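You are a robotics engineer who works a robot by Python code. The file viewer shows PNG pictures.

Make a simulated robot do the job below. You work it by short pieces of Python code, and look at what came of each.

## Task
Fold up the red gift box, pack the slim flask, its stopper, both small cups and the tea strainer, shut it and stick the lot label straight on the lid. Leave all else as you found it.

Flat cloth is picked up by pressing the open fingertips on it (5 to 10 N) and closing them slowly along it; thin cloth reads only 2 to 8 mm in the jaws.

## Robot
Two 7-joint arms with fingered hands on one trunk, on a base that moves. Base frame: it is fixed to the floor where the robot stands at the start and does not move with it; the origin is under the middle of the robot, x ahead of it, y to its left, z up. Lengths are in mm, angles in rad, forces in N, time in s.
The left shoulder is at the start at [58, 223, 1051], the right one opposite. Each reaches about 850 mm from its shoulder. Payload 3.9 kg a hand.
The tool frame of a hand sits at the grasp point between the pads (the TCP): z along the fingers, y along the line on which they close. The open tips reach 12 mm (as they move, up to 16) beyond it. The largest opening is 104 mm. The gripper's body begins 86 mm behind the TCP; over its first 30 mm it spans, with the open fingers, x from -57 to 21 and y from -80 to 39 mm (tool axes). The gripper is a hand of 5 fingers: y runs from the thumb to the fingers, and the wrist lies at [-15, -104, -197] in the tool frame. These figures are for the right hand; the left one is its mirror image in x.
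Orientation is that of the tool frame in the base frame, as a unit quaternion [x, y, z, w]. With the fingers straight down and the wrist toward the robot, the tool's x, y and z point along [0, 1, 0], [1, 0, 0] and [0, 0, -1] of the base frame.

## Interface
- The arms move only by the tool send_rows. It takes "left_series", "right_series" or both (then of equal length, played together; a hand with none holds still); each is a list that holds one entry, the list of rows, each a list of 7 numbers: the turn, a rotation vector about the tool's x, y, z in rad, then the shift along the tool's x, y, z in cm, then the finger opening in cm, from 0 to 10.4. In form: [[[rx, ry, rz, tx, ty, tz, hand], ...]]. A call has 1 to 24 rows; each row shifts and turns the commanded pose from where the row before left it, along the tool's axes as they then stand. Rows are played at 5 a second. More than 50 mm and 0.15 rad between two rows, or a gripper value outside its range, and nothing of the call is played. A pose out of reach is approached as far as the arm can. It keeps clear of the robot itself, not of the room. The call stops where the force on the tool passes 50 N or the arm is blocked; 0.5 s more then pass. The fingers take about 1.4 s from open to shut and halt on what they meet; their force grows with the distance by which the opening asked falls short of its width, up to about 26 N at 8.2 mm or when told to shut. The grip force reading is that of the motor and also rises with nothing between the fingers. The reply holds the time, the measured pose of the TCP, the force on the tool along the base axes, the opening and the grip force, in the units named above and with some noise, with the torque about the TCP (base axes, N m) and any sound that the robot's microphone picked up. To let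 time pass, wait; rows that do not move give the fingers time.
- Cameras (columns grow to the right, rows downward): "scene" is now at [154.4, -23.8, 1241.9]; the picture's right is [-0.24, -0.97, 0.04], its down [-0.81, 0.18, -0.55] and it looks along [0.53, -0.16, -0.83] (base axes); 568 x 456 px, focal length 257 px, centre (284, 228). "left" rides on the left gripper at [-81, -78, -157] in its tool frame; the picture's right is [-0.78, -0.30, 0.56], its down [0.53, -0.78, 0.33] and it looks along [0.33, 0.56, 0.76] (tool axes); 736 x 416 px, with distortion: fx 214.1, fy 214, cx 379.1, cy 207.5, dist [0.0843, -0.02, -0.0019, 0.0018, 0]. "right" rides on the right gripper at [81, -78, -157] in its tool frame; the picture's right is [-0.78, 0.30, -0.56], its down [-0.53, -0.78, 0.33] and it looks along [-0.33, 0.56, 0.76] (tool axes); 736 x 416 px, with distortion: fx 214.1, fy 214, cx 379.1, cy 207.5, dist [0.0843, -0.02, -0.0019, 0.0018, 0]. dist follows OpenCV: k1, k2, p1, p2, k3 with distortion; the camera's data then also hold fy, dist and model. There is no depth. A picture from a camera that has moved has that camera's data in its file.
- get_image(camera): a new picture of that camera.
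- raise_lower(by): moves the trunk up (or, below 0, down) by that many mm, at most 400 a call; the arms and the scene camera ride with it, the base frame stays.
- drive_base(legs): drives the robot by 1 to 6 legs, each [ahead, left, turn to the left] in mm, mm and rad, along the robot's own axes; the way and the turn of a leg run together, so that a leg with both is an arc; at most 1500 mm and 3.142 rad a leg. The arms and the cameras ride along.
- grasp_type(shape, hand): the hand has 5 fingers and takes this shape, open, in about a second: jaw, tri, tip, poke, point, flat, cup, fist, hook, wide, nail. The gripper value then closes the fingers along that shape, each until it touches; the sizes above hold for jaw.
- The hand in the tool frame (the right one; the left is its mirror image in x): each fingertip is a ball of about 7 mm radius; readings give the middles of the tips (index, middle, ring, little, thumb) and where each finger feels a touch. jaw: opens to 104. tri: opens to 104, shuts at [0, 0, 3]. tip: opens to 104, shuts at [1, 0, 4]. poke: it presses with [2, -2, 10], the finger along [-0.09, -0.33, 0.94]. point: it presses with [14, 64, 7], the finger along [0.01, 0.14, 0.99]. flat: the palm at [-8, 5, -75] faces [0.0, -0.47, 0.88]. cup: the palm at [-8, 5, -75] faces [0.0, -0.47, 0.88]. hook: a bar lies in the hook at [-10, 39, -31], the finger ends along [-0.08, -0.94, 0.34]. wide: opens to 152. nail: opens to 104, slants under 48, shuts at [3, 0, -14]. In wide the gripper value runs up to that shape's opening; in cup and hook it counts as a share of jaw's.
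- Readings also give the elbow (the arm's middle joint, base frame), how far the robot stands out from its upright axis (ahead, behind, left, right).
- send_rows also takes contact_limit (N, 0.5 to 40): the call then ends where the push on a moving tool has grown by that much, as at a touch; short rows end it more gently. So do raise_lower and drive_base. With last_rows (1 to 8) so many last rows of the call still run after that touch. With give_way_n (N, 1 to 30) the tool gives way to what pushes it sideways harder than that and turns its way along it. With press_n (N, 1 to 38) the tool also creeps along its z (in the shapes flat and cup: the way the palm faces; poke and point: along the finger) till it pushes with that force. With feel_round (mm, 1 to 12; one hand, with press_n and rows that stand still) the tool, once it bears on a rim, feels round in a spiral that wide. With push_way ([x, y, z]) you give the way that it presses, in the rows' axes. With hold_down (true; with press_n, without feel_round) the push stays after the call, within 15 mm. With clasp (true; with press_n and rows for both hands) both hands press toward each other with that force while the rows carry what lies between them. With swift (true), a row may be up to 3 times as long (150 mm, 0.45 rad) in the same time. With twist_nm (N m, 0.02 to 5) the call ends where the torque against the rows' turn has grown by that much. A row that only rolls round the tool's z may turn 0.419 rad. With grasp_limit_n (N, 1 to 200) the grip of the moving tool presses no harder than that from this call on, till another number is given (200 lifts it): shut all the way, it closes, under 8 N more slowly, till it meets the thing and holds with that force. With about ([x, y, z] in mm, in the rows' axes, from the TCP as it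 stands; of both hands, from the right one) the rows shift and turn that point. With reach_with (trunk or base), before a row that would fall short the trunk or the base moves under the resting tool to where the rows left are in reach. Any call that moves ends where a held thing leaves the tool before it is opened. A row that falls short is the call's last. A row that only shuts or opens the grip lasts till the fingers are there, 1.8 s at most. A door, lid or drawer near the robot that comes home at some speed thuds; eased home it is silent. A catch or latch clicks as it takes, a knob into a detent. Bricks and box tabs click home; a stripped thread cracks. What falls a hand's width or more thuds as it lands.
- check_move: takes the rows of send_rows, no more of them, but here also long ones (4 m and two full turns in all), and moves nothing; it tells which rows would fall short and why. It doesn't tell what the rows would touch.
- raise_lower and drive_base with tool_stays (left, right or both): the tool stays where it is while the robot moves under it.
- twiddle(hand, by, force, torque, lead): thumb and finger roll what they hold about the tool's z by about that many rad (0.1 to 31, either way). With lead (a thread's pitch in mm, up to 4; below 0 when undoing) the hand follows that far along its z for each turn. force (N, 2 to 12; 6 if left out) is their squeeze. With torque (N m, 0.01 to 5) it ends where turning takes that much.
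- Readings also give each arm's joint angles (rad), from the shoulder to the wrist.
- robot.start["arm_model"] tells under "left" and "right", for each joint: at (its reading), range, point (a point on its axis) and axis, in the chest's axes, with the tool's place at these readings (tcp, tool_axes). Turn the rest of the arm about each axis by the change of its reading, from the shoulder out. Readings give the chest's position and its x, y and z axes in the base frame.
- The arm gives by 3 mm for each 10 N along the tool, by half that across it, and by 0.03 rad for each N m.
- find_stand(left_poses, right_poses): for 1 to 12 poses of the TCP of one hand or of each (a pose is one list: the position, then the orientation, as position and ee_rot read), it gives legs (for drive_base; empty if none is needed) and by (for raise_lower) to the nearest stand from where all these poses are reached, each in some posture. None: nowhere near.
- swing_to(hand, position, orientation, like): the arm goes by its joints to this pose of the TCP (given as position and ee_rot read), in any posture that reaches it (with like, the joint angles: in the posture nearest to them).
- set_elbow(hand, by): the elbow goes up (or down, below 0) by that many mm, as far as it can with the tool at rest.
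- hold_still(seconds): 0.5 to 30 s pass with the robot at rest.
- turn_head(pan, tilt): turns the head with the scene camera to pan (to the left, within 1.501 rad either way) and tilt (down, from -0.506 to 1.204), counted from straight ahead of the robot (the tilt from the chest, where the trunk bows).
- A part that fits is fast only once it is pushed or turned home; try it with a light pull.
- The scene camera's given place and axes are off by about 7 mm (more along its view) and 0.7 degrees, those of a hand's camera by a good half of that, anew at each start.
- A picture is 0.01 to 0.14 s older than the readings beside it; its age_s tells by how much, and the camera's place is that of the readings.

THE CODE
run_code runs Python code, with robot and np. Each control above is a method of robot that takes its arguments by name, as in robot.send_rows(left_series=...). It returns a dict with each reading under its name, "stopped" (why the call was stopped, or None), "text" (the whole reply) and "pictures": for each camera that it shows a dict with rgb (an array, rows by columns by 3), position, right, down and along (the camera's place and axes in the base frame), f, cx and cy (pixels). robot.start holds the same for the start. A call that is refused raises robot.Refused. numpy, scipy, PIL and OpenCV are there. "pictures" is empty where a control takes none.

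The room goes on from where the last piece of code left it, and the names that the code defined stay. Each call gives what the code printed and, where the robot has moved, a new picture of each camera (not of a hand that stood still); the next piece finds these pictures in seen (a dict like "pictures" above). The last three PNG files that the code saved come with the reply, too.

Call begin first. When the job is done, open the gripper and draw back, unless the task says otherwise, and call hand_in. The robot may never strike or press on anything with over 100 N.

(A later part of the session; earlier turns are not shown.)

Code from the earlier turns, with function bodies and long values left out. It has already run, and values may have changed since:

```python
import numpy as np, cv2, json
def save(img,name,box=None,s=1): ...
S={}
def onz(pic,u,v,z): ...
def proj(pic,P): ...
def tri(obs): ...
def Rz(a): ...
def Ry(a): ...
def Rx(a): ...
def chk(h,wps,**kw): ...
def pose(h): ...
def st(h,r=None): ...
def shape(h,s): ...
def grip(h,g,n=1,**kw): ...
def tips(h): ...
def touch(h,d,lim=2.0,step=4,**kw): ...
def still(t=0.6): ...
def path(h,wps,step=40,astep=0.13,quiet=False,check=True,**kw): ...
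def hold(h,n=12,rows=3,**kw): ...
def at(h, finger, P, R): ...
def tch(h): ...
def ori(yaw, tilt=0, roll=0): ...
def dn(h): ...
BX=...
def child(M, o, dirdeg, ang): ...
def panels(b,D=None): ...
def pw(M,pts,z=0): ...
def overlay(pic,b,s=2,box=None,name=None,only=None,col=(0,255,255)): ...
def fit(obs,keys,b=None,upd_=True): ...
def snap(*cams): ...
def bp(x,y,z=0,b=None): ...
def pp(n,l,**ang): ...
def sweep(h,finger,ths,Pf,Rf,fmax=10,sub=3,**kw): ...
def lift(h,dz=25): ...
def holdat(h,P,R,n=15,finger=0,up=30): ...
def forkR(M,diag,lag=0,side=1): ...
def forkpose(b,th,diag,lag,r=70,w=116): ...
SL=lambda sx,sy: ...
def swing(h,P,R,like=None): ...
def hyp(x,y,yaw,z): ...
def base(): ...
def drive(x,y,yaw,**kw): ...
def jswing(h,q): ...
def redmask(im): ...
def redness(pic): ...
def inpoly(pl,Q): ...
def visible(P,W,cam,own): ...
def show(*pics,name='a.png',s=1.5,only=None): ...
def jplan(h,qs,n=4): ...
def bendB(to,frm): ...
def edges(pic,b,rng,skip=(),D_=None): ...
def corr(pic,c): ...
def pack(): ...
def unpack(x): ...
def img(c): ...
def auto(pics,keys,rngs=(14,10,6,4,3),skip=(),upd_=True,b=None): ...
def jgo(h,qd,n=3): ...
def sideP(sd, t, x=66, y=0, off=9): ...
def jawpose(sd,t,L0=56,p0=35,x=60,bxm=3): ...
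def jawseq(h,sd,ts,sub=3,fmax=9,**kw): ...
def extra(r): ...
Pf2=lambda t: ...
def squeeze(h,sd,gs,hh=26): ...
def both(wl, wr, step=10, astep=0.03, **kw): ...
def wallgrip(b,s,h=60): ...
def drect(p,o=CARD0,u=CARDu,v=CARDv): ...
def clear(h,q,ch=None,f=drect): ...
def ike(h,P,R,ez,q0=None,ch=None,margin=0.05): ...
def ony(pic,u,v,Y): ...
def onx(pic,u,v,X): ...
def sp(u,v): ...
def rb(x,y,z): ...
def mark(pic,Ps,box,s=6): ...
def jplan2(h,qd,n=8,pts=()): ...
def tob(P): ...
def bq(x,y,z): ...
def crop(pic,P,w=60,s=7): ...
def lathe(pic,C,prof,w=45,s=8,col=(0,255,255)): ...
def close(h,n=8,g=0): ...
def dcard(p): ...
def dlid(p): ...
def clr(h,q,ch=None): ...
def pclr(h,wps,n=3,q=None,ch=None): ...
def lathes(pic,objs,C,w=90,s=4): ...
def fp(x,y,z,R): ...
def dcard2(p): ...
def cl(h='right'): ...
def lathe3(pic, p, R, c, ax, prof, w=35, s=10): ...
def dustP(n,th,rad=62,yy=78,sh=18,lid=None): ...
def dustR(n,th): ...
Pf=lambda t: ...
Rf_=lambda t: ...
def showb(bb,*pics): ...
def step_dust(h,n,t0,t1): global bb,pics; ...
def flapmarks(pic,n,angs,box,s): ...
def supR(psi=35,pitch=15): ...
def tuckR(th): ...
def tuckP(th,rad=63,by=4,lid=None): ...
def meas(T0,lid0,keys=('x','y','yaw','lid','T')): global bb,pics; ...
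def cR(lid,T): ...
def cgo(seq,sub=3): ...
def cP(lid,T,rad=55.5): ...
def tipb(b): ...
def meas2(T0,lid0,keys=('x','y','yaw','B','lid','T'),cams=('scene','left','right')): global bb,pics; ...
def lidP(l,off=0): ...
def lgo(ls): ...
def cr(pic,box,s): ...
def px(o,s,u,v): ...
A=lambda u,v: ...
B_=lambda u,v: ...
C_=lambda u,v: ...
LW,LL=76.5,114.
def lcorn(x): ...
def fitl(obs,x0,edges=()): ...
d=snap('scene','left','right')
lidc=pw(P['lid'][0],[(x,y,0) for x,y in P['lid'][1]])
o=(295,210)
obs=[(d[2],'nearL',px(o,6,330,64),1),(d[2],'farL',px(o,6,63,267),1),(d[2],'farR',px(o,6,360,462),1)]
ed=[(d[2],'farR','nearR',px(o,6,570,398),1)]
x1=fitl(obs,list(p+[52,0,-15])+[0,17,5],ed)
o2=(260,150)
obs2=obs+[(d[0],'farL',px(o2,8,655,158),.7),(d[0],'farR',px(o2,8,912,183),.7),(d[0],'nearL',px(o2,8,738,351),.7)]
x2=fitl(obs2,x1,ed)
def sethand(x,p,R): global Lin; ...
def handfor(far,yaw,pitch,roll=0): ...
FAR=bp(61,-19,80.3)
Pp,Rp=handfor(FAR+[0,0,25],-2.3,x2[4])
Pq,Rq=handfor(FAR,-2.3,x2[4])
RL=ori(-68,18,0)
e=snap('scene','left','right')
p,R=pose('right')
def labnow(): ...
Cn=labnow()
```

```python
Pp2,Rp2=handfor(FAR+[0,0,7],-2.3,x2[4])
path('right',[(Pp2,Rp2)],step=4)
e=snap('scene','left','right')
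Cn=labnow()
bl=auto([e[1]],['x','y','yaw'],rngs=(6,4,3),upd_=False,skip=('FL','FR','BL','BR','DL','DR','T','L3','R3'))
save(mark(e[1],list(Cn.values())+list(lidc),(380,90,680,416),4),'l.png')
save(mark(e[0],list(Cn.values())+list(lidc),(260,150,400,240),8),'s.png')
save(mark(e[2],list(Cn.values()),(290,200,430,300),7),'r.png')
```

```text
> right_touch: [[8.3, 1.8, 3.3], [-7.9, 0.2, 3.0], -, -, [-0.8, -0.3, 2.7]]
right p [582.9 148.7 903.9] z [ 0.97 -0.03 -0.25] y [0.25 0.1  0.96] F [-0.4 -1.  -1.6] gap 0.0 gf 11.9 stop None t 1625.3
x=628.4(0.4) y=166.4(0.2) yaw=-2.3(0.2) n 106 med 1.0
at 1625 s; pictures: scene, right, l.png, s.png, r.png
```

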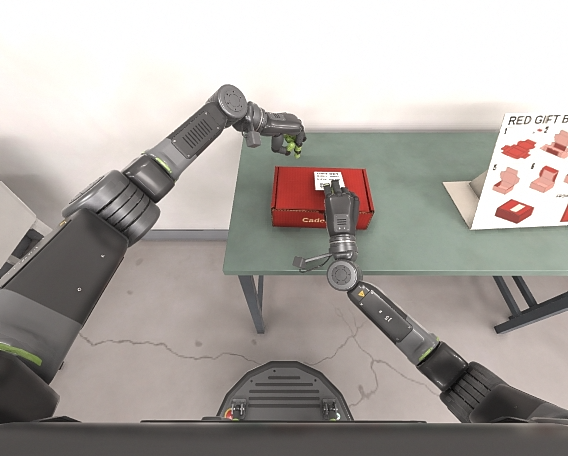

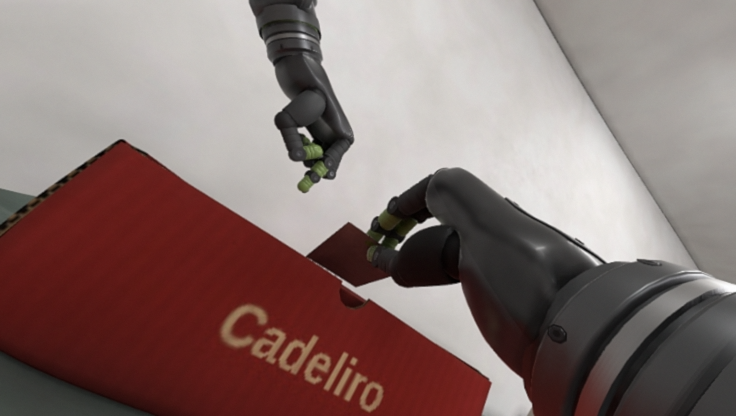

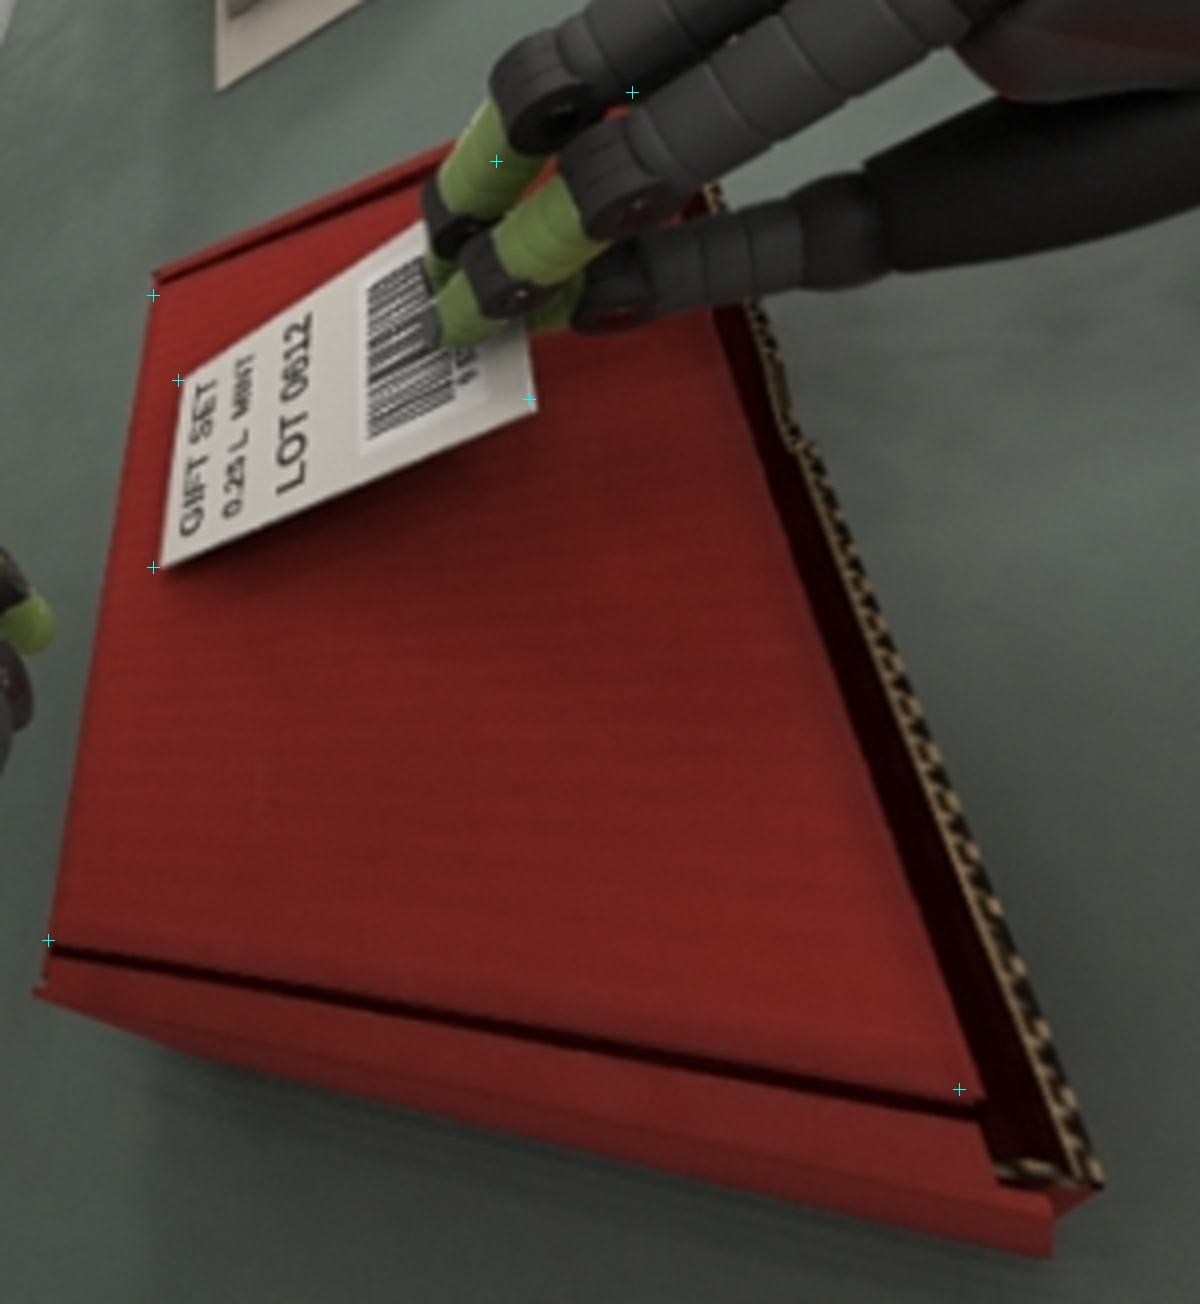

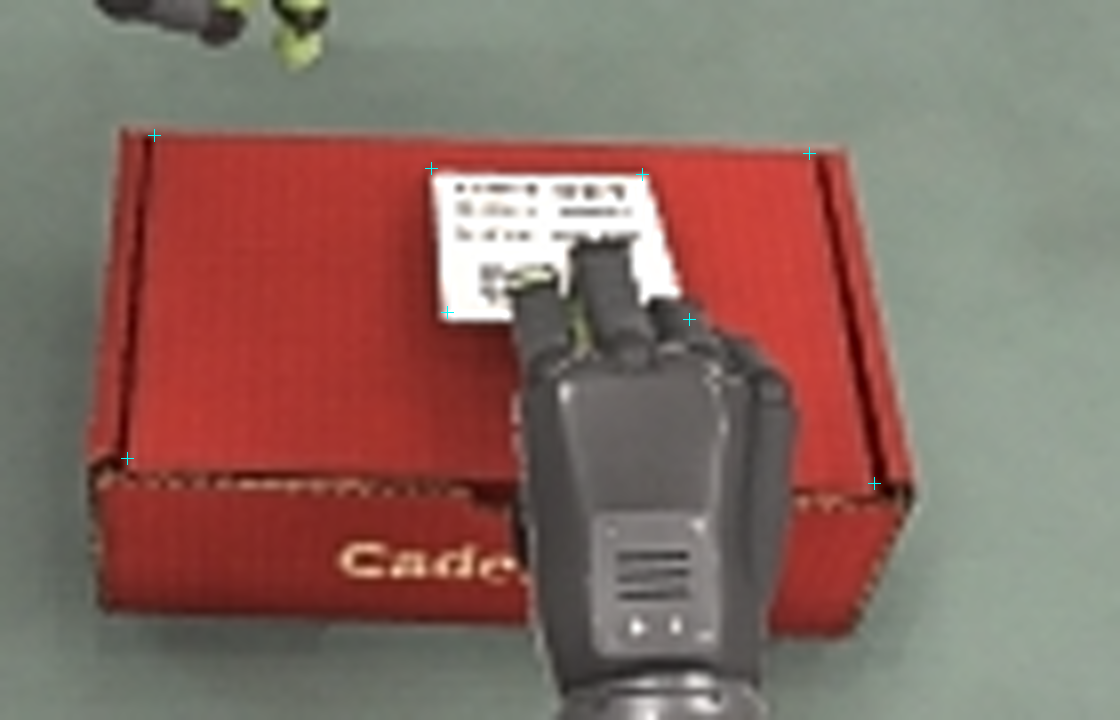

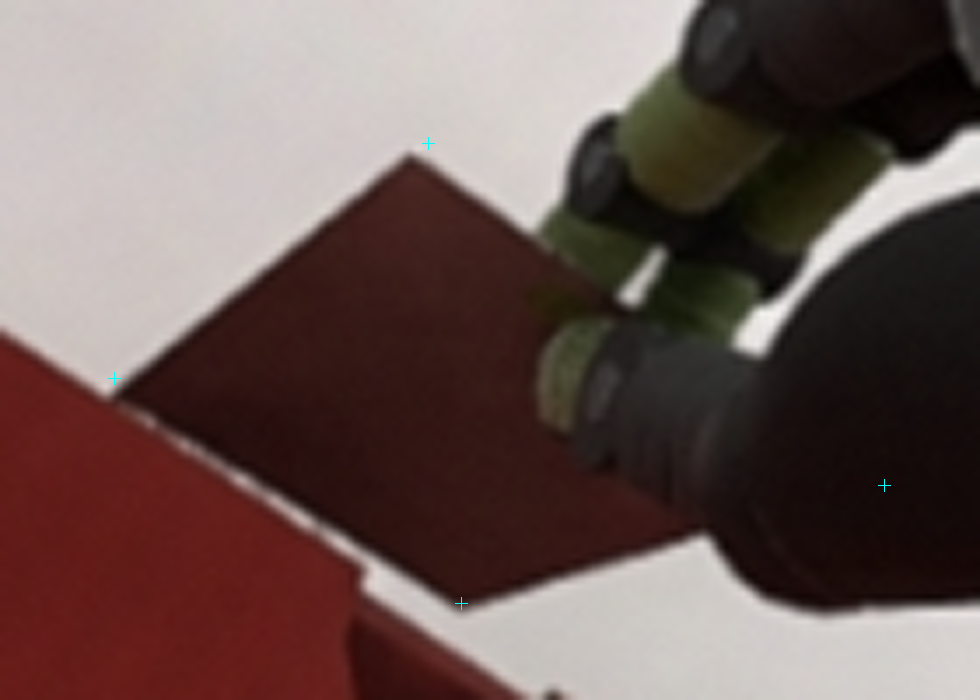

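```python
oL=(380,90);oS=(260,150);oR=(290,200)
oL_=[(e[1],'farL',px(oL,4,160,568),1),(e[1],'farR',px(oL,4,185,378),1),(e[1],'nearL',px(oL,4,537,410),1)]
eL_=[(e[1],'farR','nearR',px(oL,4,424,222),1)]
oS_=[(e[0],'farL',px(oS,8,432,171),.7),(e[0],'farR',px(oS,8,646,176),.7),(e[0],'nearL',px(oS,8,443,321),.7)]
eS_=[(e[0],'farR','nearR',px(oS,8,681,295),.7)]
oR_=[(e[2],'nearL',px(oR,7,410,153),1),(e[2],'farL',px(oR,7,110,398),1),(e[2],'farR',px(oR,7,460,611),1)]
eR_=[(e[2],'farR','nearR',px(oR,7,708,534),1)]
x0=[633,146,888,-2,18,0]
for nm,ob,ed in(('L',oL_,eL_),('R',oR_,eR_),('LS',oL_+oS_,eL_+eS_),('all',oL_+oS_+oR_,eL_+eS_+eR_)):
    print(nm); x=fitl(ob,x0,ed); C,_=lcorn(x); print({k:tob(v).round(1) for k,v in C.items()})
x3=x
for nm,(u,v),z in(('BL',(48,943),862),('BR',(157,284),862),('FL',(980,1101),858)):
    print('L',nm,tob(onz(e[1],*px(oL,4,u,v),z)).round(1))
for nm,(u,v),z in(('BL',(155,133),862),('BR',(815,153),862),('FL',(130,466),858),('FR',(873,490),858)):
    print('S',nm,tob(onz(e[0],*px(oS,8,u,v),z)).round(1))
for nm,l_,s__ in(('BL',(48,943),(155,133)),('BR',(157,284),(815,153)),('FL',(980,1101),(130,466))):
    X_,r_=tri([(e[1],*px(oL,4,*l_)),(e[0],*px(oS,8,*s__))]); print('tri',nm,tob(X_).round(1),r_)
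```

```text
L
fit [631.6 145.7 886.7  -3.8  18.3  -1.1] res [-0.1 -0.2  0.1  0.2  0.1  0.1  0.1]
{'nearL': array([-49.4,  21.1, 122.3]), 'farL': array([58.8, 18.3, 86.6]), 'farR': array([ 57.4, -58.1,  88. ]), 'nearR': array([-50.9, -55.4, 123.7])}
R
fit [635.  145.4 887.8  -3.6  19.1  -1.6] res [ 0.   0.1 -0.1 -0.2  0.1  0.2  0.2]
{'nearL': array([-45.9,  20.9, 123.9]), 'farL': array([61.8, 18.4, 86.6]), 'farR': array([ 60.7, -58.1,  88.7]), 'nearR': array([-46.9, -55.6, 126. ])}
LS
fit [631.5 145.9 887.   -3.7  18.2  -1.1] res [-0.2 -0.2 -0.1  0.2  0.1  0.1  0.2  0.3 -0.   0.4  0.1 -0.1  0.2 -0.3]
{'nearL': array([-49.5,  21.3, 122.6]), 'farL': array([58.8, 18.6, 87. ]), 'farR': array([ 57.3, -57.9,  88.4]), 'nearR': array([-50.9, -55.2, 124. ])}
all
fit [631.5 146.4 887.4  -3.7  18.6  -1.6] res [ 0.   0.3 -0.2  0.3  0.1  0.2  0.1  0.4 -0.1  0.3 -0.  -0.2 -0.1 -0.1 -0.2 -0.5  0.6  0.3  0.7 -0.4 -0.6]
{'nearL': array([-49.5,  21.8, 123. ]), 'farL': array([58.5, 19.1, 86.8]), 'farR': array([ 57.3, -57.4,  88.8]), 'nearR': array([-50.7, -54.7, 125.1])}
L BL [ 83.7 122.8  80.5]
L BR [  82.8 -128.    80.5]
L FL [-77.8 122.6  76.5]
S BL [ 84.7 122.1  80.5]
S BR [  84.1 -124.1   80.5]
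S FL [-75.9 121.5  76.5]
S FR [ -75.7 -123.    76.5]
tri BL [ 83.8 122.4  80.8] [0.5, 0.5]
tri BR [  79.8 -122.7   84.2] [0.1, 0.1]
tri FL [-77.6 122.1  78.2] [0.8, 0.8]
at 1625 s; pictures: none, as the robot has not moved
```

```python
p,R=pose('right'); sethand(x3,p,R)
FAR=bp(59.8,-19,80.3)
Pa,Ra=handfor(FAR+[0,0,4],-2.35,x3[4])
path('right',[(Pa,Ra)],step=2,astep=0.01)
path('right',[(Pa,Ra)],step=2,astep=0.01)
Cn=labnow(); print({k:tob(v).round(1) for k,v in Cn.items()})
e2=snap('scene','left')
save(mark(e2[1],list(Cn.values())+list(lidc),(400,110,560,260),7),'l.png')
```

```text
{'nearL': array([39.1,  3.6, -4.5]), 'farL': array([ 36.5,  -5.4, 109.1]), 'farR': array([-39.7, -11.8, 106.9]), 'nearR': array([-37.1,  -2.8,  -6.7])}
   > right_touch: [[8.8, 2.1, 3.2], [-7.3, -0.1, 2.9], -, -, [-0.7, -0.3, 3.3]]
right p [584.7 146.1 898.8] z [ 0.97 -0.01 -0.24] y [0.24 0.07 0.97] F [-0.3  1.6 -0.7] gap 0.0 gf 11.8 stop None t 1626.4
   > right_touch: [[8.6, 2.5, 3.3], [-8.2, -0.3, 2.5], -, -, [-1.1, -0.1, 2.8]]
right p [584.3 146.6 899.8] z [ 0.97 -0.01 -0.24] y [0.24 0.07 0.97] F [ 0.6 -0.2  0.4] gap 0.0 gf 12.0 stop None t 1626.9
{'nearL': array([-48.8,  19.6, 120. ]), 'farL': array([59.5, 19.8, 84.3]), 'farR': array([ 59.6, -56.7,  84.2]), 'nearR': array([-48.7, -56.9, 119.9])}
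at 1627 s; pictures: scene, right, l.png
```

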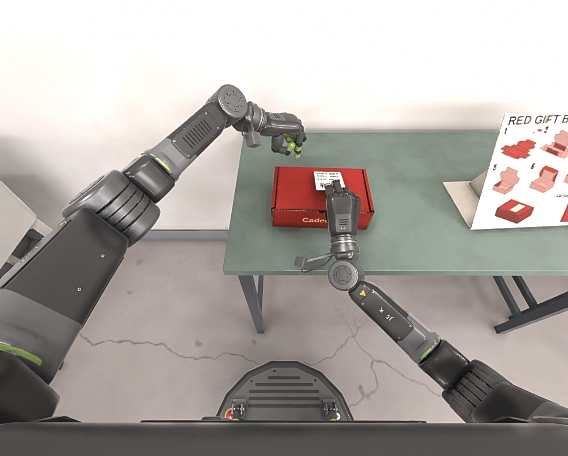

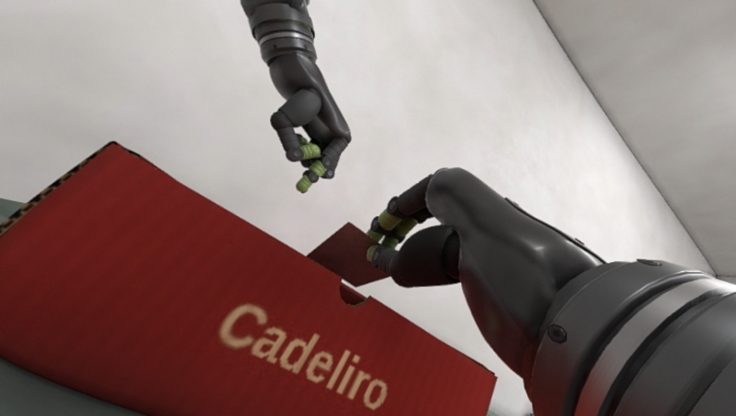

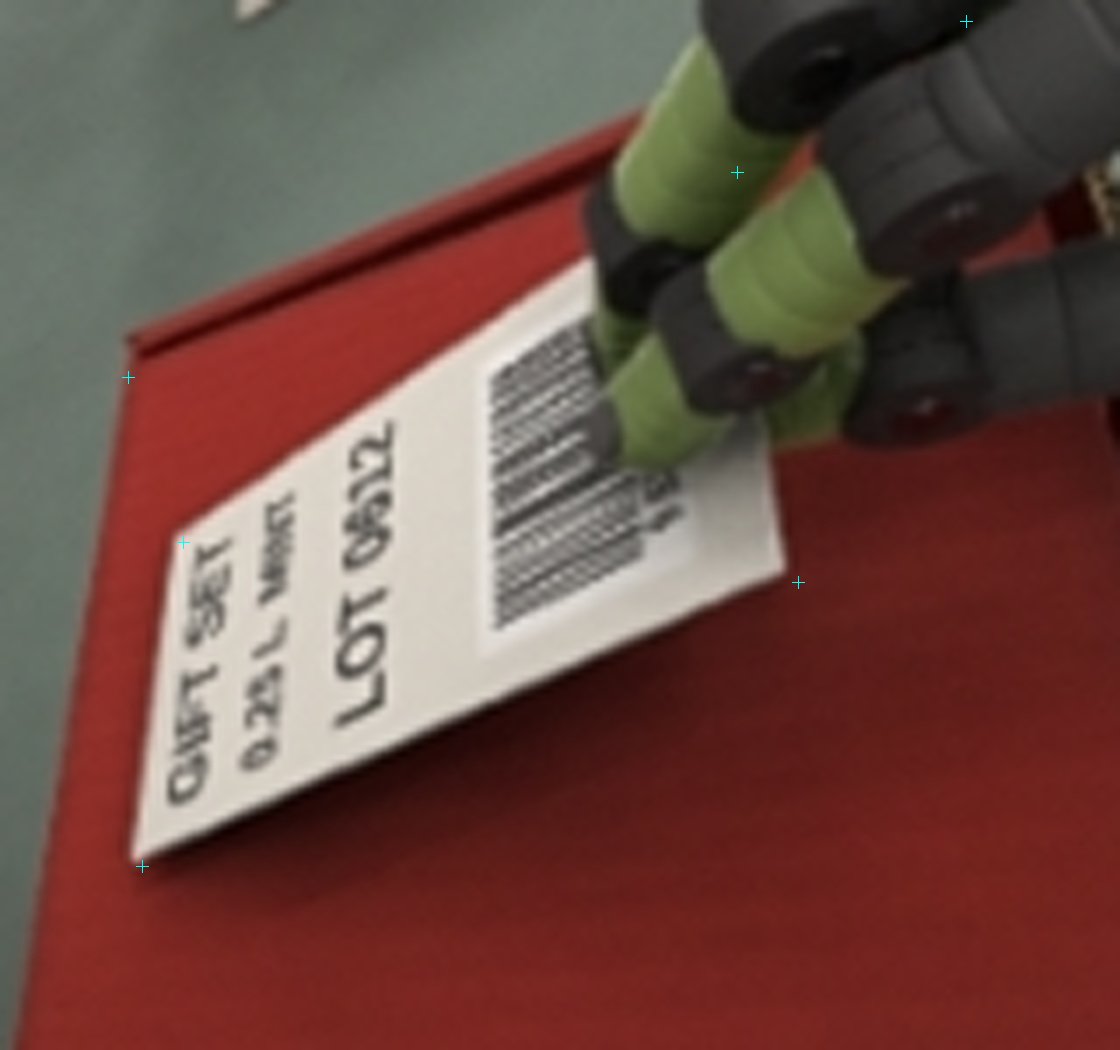

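```python
p,R=pose('right')
path('right',[(Pa+[0,0,-4.5],Ra),(Pa+[-1.3,0,-8.5],Ra),(Pa+[-2.4,0.1,-12.5],Ra)],step=1.5)
still(0.6); st('right')
e3=snap('scene','left','right')
Ct=[bp(59.8,19.25,80.3),bp(59.8,-57.25,80.3)]
save(mark(e3[1],Ct+list(lidc),(400,110,600,260),6),'l.png')
save(cr(e3[2],(280,190,480,330),5),'r.png')
```

```text
> right_touch: [[9.1, 1.6, 3.7], [-8.0, -0.1, 3.7], -, -, [0.1, -0.8, 3.2]]
right p [581.9 146.9 889.9] z [ 0.97 -0.01 -0.25] y [0.25 0.07 0.97] F [-0.1  0.2  0.4] gap 0.0 gf 12.0 stop None t 1628.9
right p [582.  146.8 889.9] z [ 0.97 -0.01 -0.25] y [0.25 0.07 0.97] F [-0.2 -0.3  0.7] gap 0.0 gf 11.6 stop None t 1629.5
at 1630 s; pictures: scene, right, l.png, r.png
```

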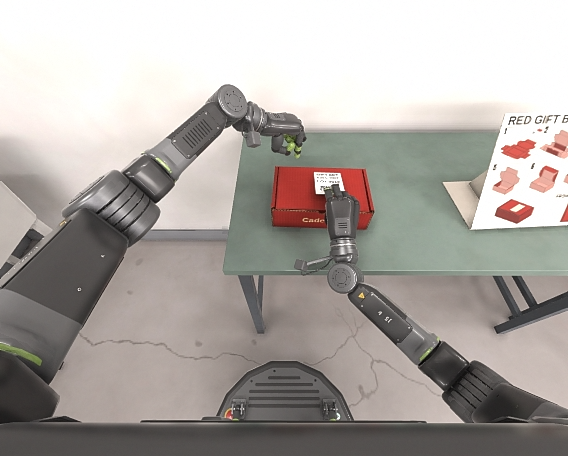

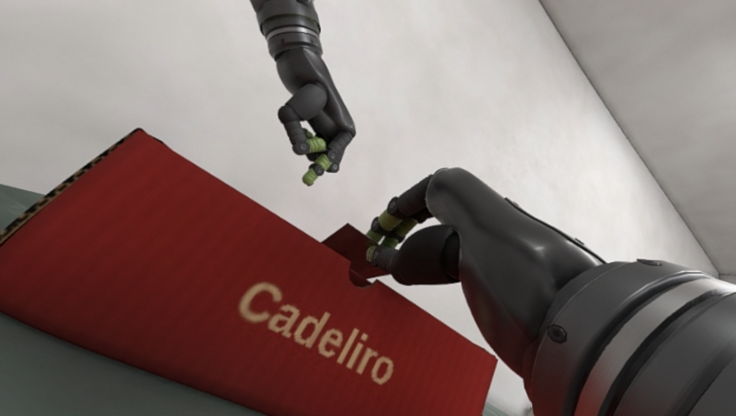

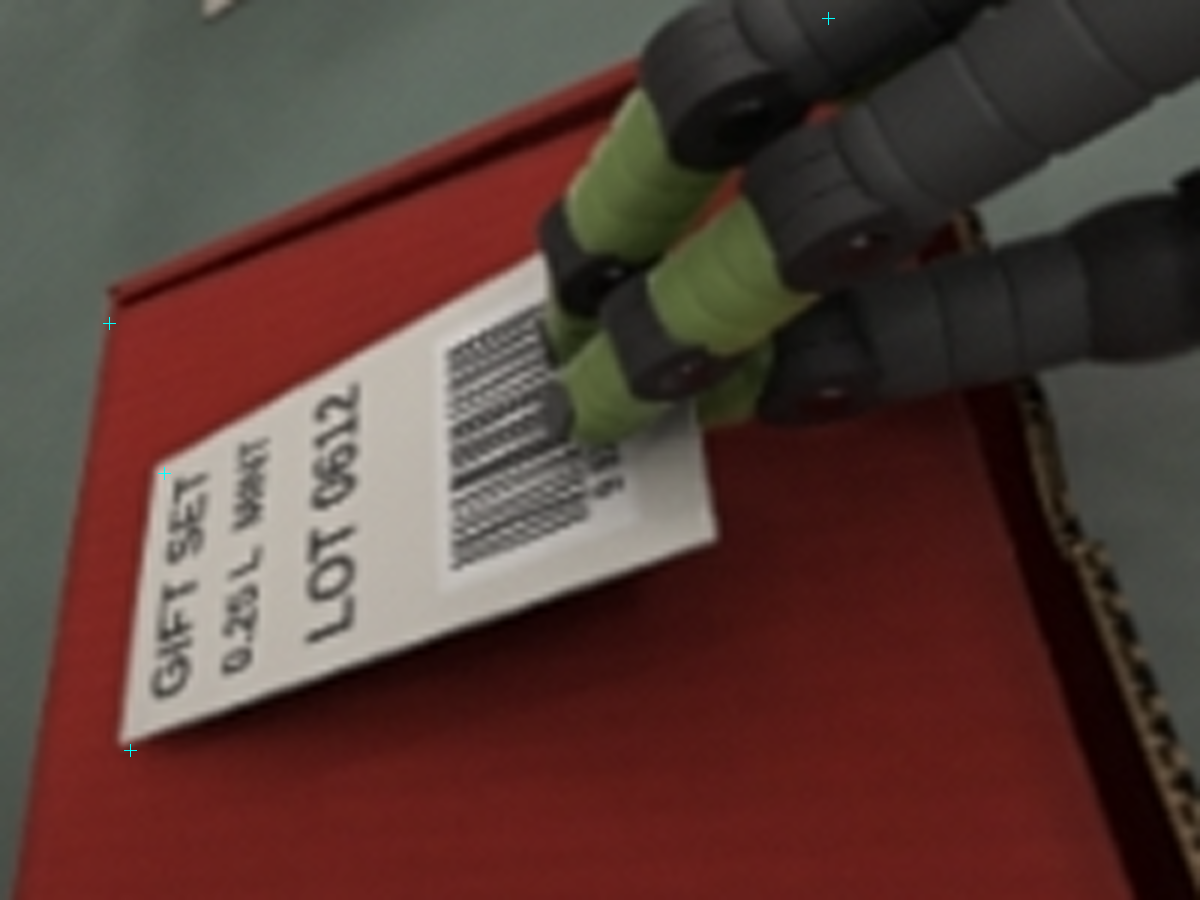

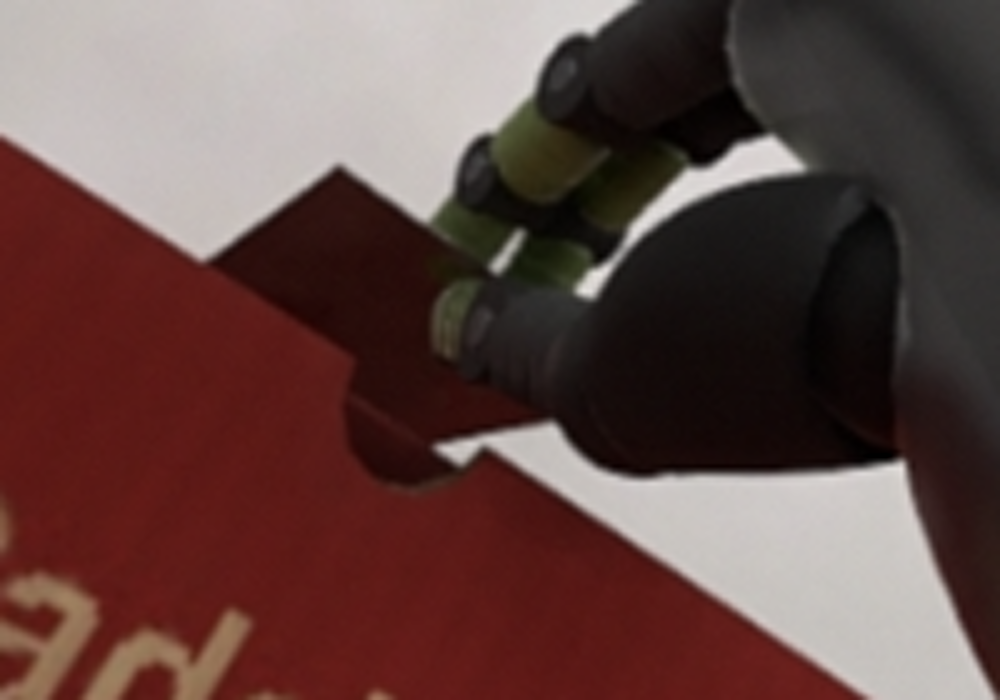

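```python
o=(400,110)
x4=fitl([(e3[1],'farL',px(o,6,121,743),1),(e3[1],'farR',px(o,6,156,467),1),(e3[1],'nearL',px(o,6,717,540),1)],[633,146,876,-2.3,15,0],[(e3[1],'farR','nearR',px(o,6,541,253),1)])
C4,_=lcorn(x4); print({k:tob(v).round(1) for k,v in C4.items()})
print([tob(onz(e3[1],*px(o,6,*q),862.2)).round(1) for q in((121,743),(156,467))])
RL=ori(-60,24,0)
tipT=bp(55.5,-19,90)
Pt=at('left',0,tipT,RL); print(Pt)
print(chk('left',[(Pt+[0,25,45],RL),(Pt+[0,0,25],RL),(Pt+[0,0,-8],RL)]))
```

```text
fit [633.1 144.6 877.2  -2.5  13.4  -0.3] res [ 0.   0.1 -0.  -0.1 -0.  -0.  -0.1]
{'nearL': array([-49.9,  18.9, 108.6]), 'farL': array([61. , 18.5, 82.3]), 'farR': array([ 60.9, -58. ,  82.7]), 'nearR': array([-50. , -57.6, 109. ])}
[array([62.2, 17.4, 80.7]), array([ 62.2, -59.9,  80.7])]
[684.213 146.469 873.976]
every row is in reach
left fingertips at the last pose, as now bent (base frame): [[669.0, 200.0, 864.0], [664.0, 226.0, 908.0], [673.0, 240.0, 914.0], [682.0, 251.0, 920.0], [653.0, 215.0, 902.0]]
at 1630 s; pictures: scene
```

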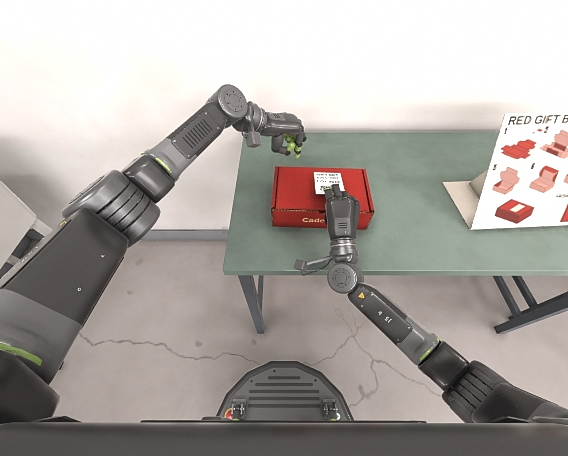

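```python
path('left',[(Pt+[0,30,50],RL),(Pt+[0,0,15],RL)],step=15)
path('left',[(Pt+[0,0,12],RL)],step=3)
still(0.8); st('left'); st('right')
print(tob(tips('left')[0]).round(1))
f1=snap('scene','left','right')
save(mark(f1[1],[bp(55.5,-19,83)]+list(C4.values()),(330,150,600,380),4.5),'l.png')
```

```text
> right_touch: [[9.5, 0.8, 3.9], [-9.4, 0.2, 3.6], -, -, [-1.9, -0.1, 2.3]]
left p [682.9 144.9 887.6] z [ 0.2  -0.35 -0.91] y [ 0.45 -0.79  0.41] F [-0.1  0.2  0.3] gap 0.1 gf 0.0 stop None t 1632.0
   > right_touch: [[10.0, 1.0, 4.4], [-8.7, -0.3, 4.3], -, -, [-0.5, -0.6, 2.5]]
left p [684.8 146.9 887.3] z [ 0.2  -0.35 -0.91] y [ 0.46 -0.79  0.41] F [-1.   0.2 -0.6] gap 0.1 gf 0.1 stop None t 1632.8
left p [684.8 147.  887.2] z [ 0.2  -0.35 -0.91] y [ 0.46 -0.79  0.41] F [1.1 0.2 0.5] gap 0.1 gf 0.1 stop None t 1633.6
right p [581.9 146.4 889.8] z [ 0.97 -0.01 -0.25] y [0.25 0.07 0.97] F [-0.1  0.3 -0.3] gap 0.0 gf 12.6 stop None t 1633.6
[ 56.1 -18.5 103.2]
at 1634 s; pictures: scene, left, l.png
```

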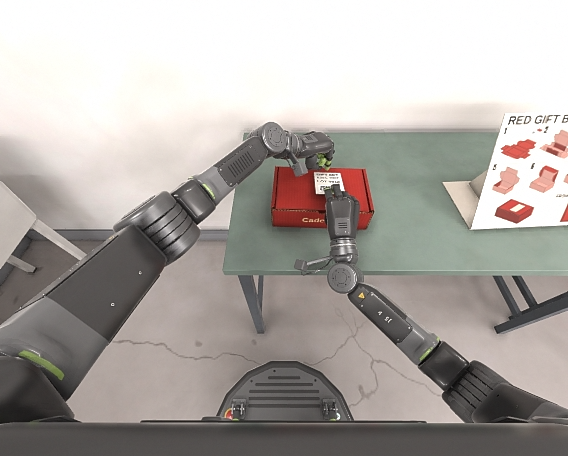

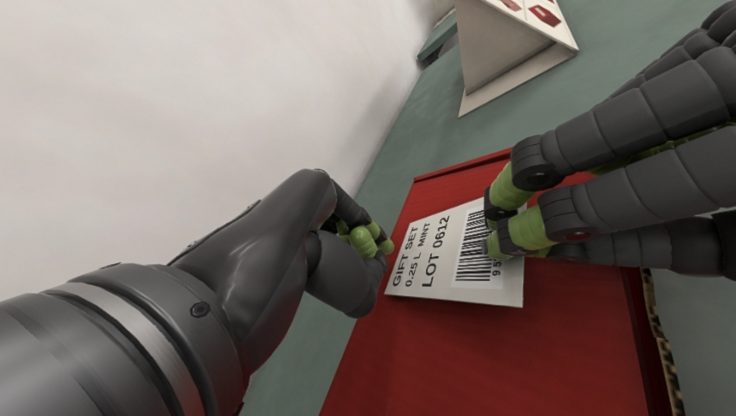

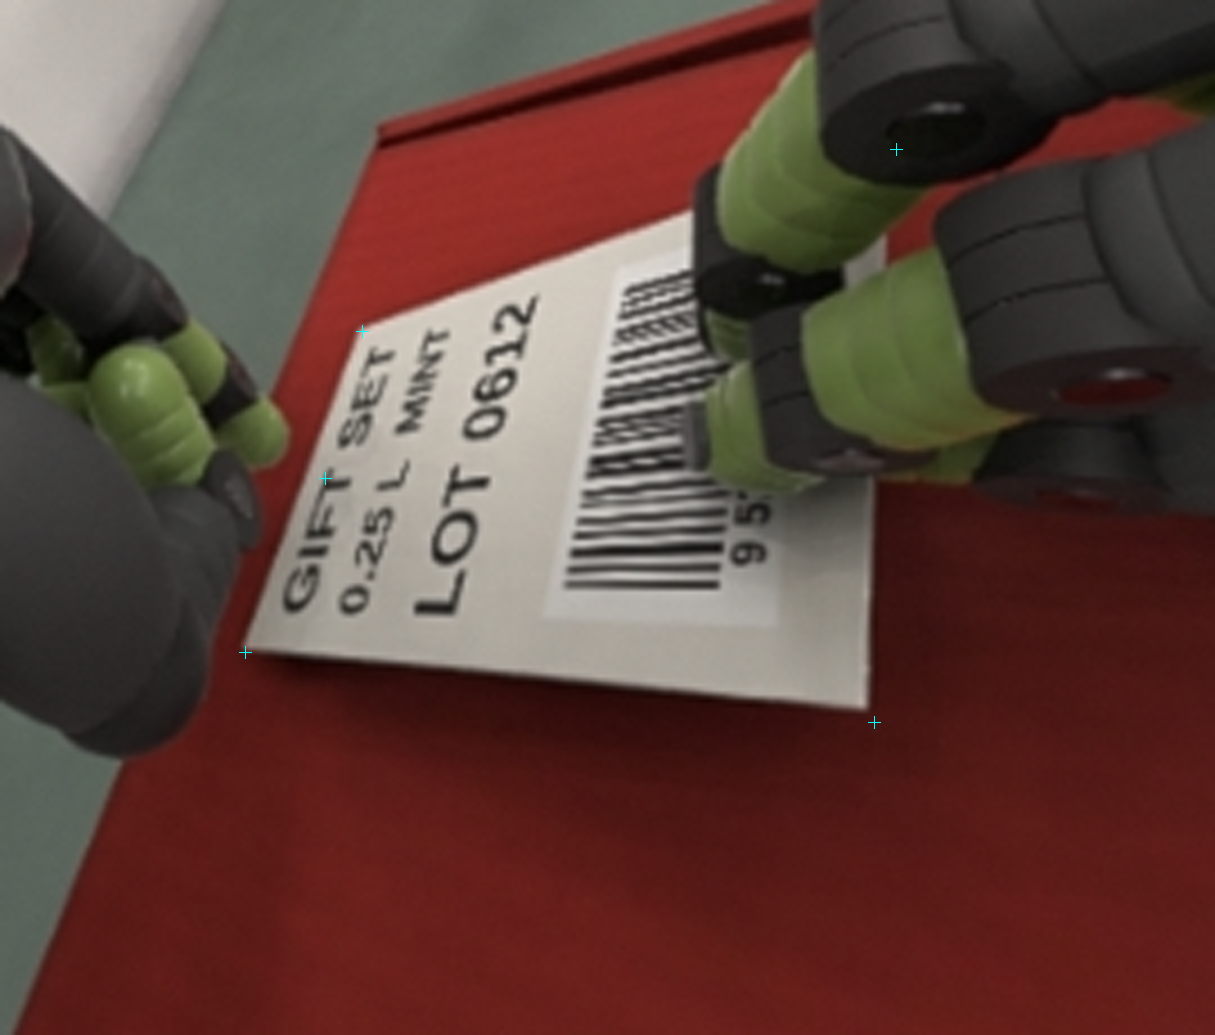

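```python
d_=Rz(BX['yaw'])@np.array([-1.5,0,-17.])
touch('left',d_,lim=2.0,step=1.2)
still(0.8); st('left'); st('right'); print(tch('left'))
print(tob(tips('left')[0]).round(1))
f2=snap('scene','left','right')
save(mark(f2[1],list(C4.values()),(330,150,600,380),4.5),'l.png')
```

```text
> left_touch: [[-3.0, -1.4, 8.1], -, -, -, -]
   > right_touch: [[9.1, 0.6, 3.1], [-8.3, -0.2, 3.7], -, -, [-0.5, 0.1, 2.8]]
left p [682.9 146.5 873.6] z [ 0.2  -0.35 -0.91] y [ 0.46 -0.79  0.4 ] F [ 0.4 -0.5  1.3] gap 0.1 gf 0.1 stop stopped in row 15 (left hand): the force on the tool changed by as much as was asked; the commanded pose now lies on the row's line, as far along as the tool got t 1637.1
left p [682.9 146.6 873.6] z [ 0.2  -0.35 -0.91] y [ 0.46 -0.79  0.4 ] F [ 0.2 -0.8  0. ] gap 0.1 gf 0.0 stop None t 1637.9
right p [581.8 146.5 889.8] z [ 0.97 -0.01 -0.25] y [0.25 0.07 0.97] F [-0.  -0.4  0. ] gap 0.0 gf 12.7 stop None t 1637.9
[[-2.9, -1.6, 7.8], None, None, None, None]
[ 54.2 -18.9  89.6]
at 1638 s; pictures: scene, left, l.png
```

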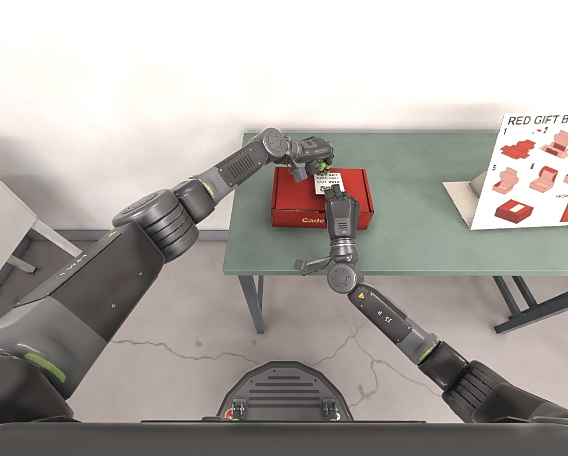

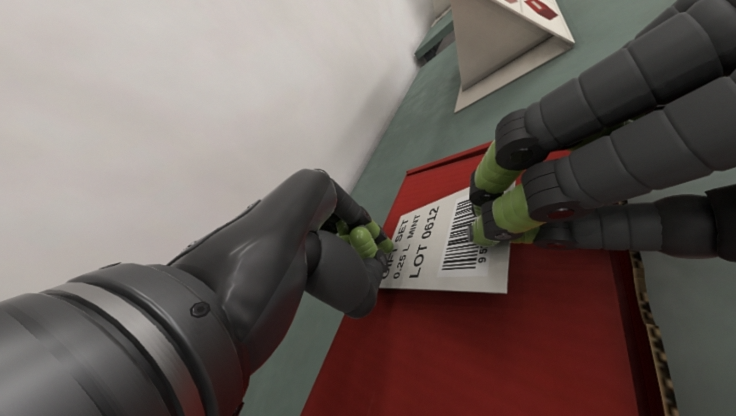

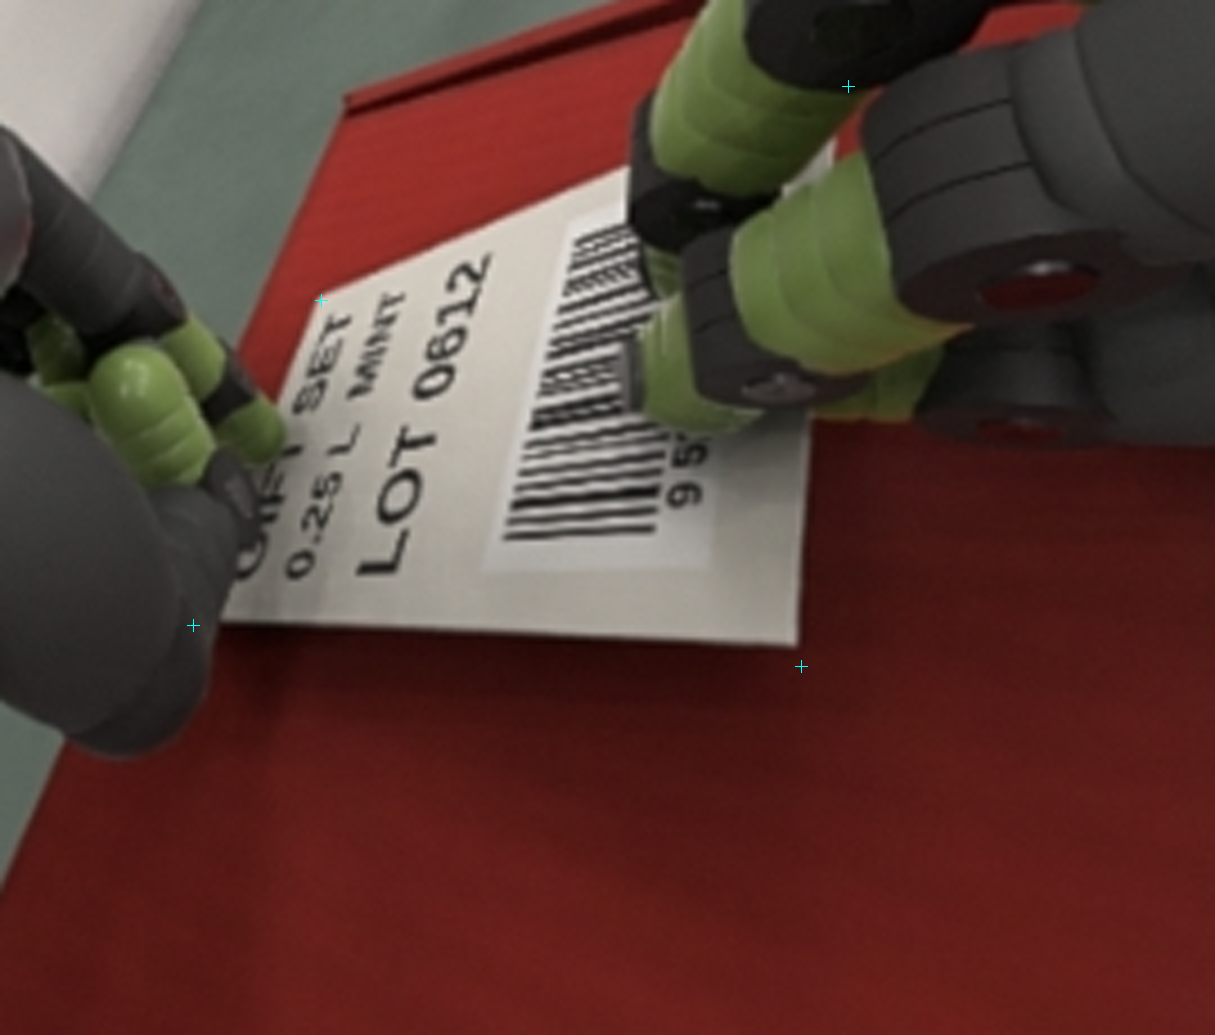

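```python
hold('left',3,rows=4,push_way=dn('left'))
still(0.8); st('left'); st('right'); print(tch('left'),tch('right'))
print(tob(tips('left')[0]).round(1))
f3=snap('left')
save(mark(f3,list(C4.values()),(330,150,600,380),4.5),'l.png')
```

```text
left p [683.1 146.7 873.4] z [ 0.2  -0.35 -0.91] y [ 0.46 -0.79  0.41] F [0.5 0.3 1.4] gap 0.1 gf 0.1 stop None t 1638.8
left p [683.2 146.7 873.4] z [ 0.2  -0.35 -0.91] y [ 0.46 -0.79  0.41] F [ 1.2 -1.6  2.5] gap 0.1 gf 0.0 stop None t 1639.6
right p [581.7 146.4 889.8] z [ 0.97 -0.01 -0.25] y [0.25 0.07 0.97] F [-0.5  0.5  0.7] gap 0.0 gf 12.2 stop None t 1639.6
[[-4.3, -3.2, 6.7], None, None, None, None] [[8.2, 1.2, 3.5], [-8.6, -0.1, 4.0], None, None, [-0.9, -0.4, 2.5]]
[ 54.5 -17.7  88.6]
at 1640 s; pictures: scene, l.png
```

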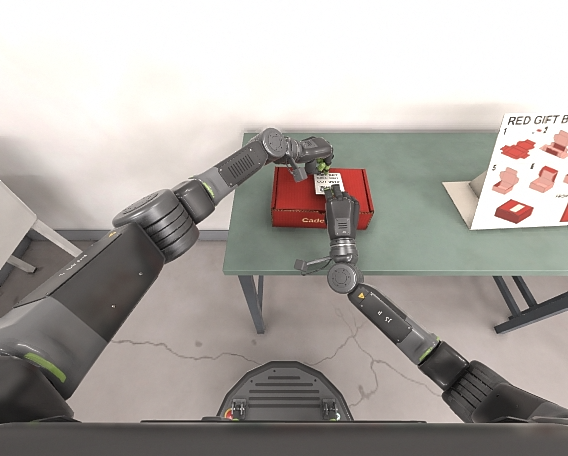

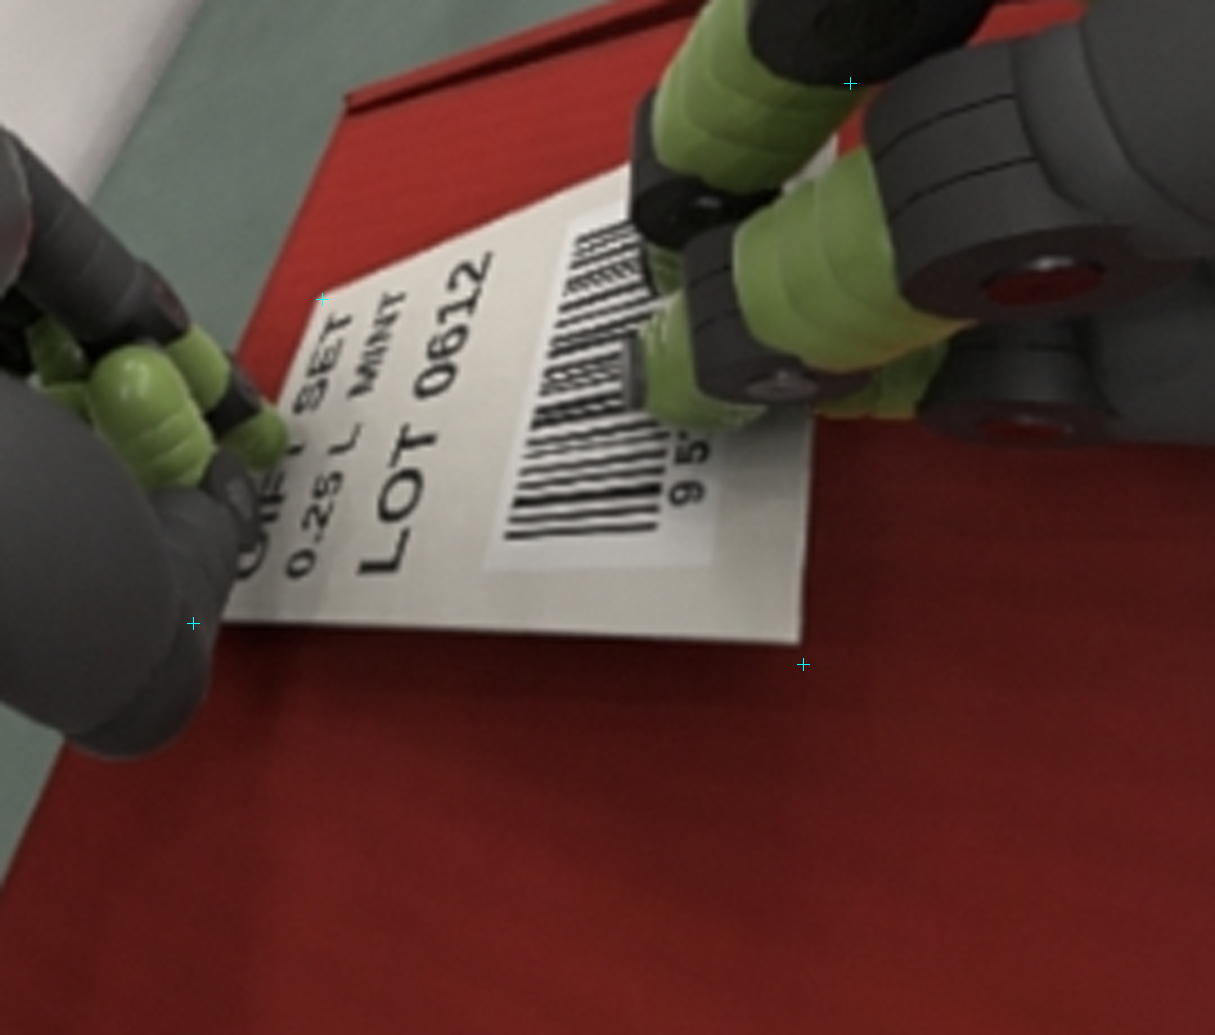

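```python
grip('right',0.8,n=2)
still(0.6); st('left'); st('right'); print(tch('left'),tch('right'),S['right_fingertips'])
print(tob(tips('right')).round(1))
f4=snap('left')
save(mark(f4,list(C4.values()),(330,150,600,380),4.5),'l.png')
```

```text
left p [683.7 148.4 873.6] z [ 0.2  -0.35 -0.91] y [ 0.46 -0.79  0.41] F [-0.9 -0.2  2.1] gap 0.1 gf 0.0 stop None t 1642.0
right p [582.  146.6 889.6] z [ 0.97 -0.01 -0.25] y [0.25 0.07 0.97] F [-0.4  0.3 -0.5] gap 5.1 gf 0.1 stop None t 1642.0
[[-3.6, -1.1, 8.3], None, None, None, None] None [[8.8, 10.9, 4.0], [-9.3, 10.8, 3.8], [-25.2, -7.2, -55.9], [-36.1, -8.7, -61.4], [-0.3, -11.6, 3.4]]
[[ -39.5   -9.8  117. ]
 [ -38.8  -27.8  118.2]
 [-100.2  -47.1  117. ]
 [-105.3  -58.3  117.7]
 [ -45.2  -20.8   96.1]]
at 1642 s; pictures: scene, right, l.png
```

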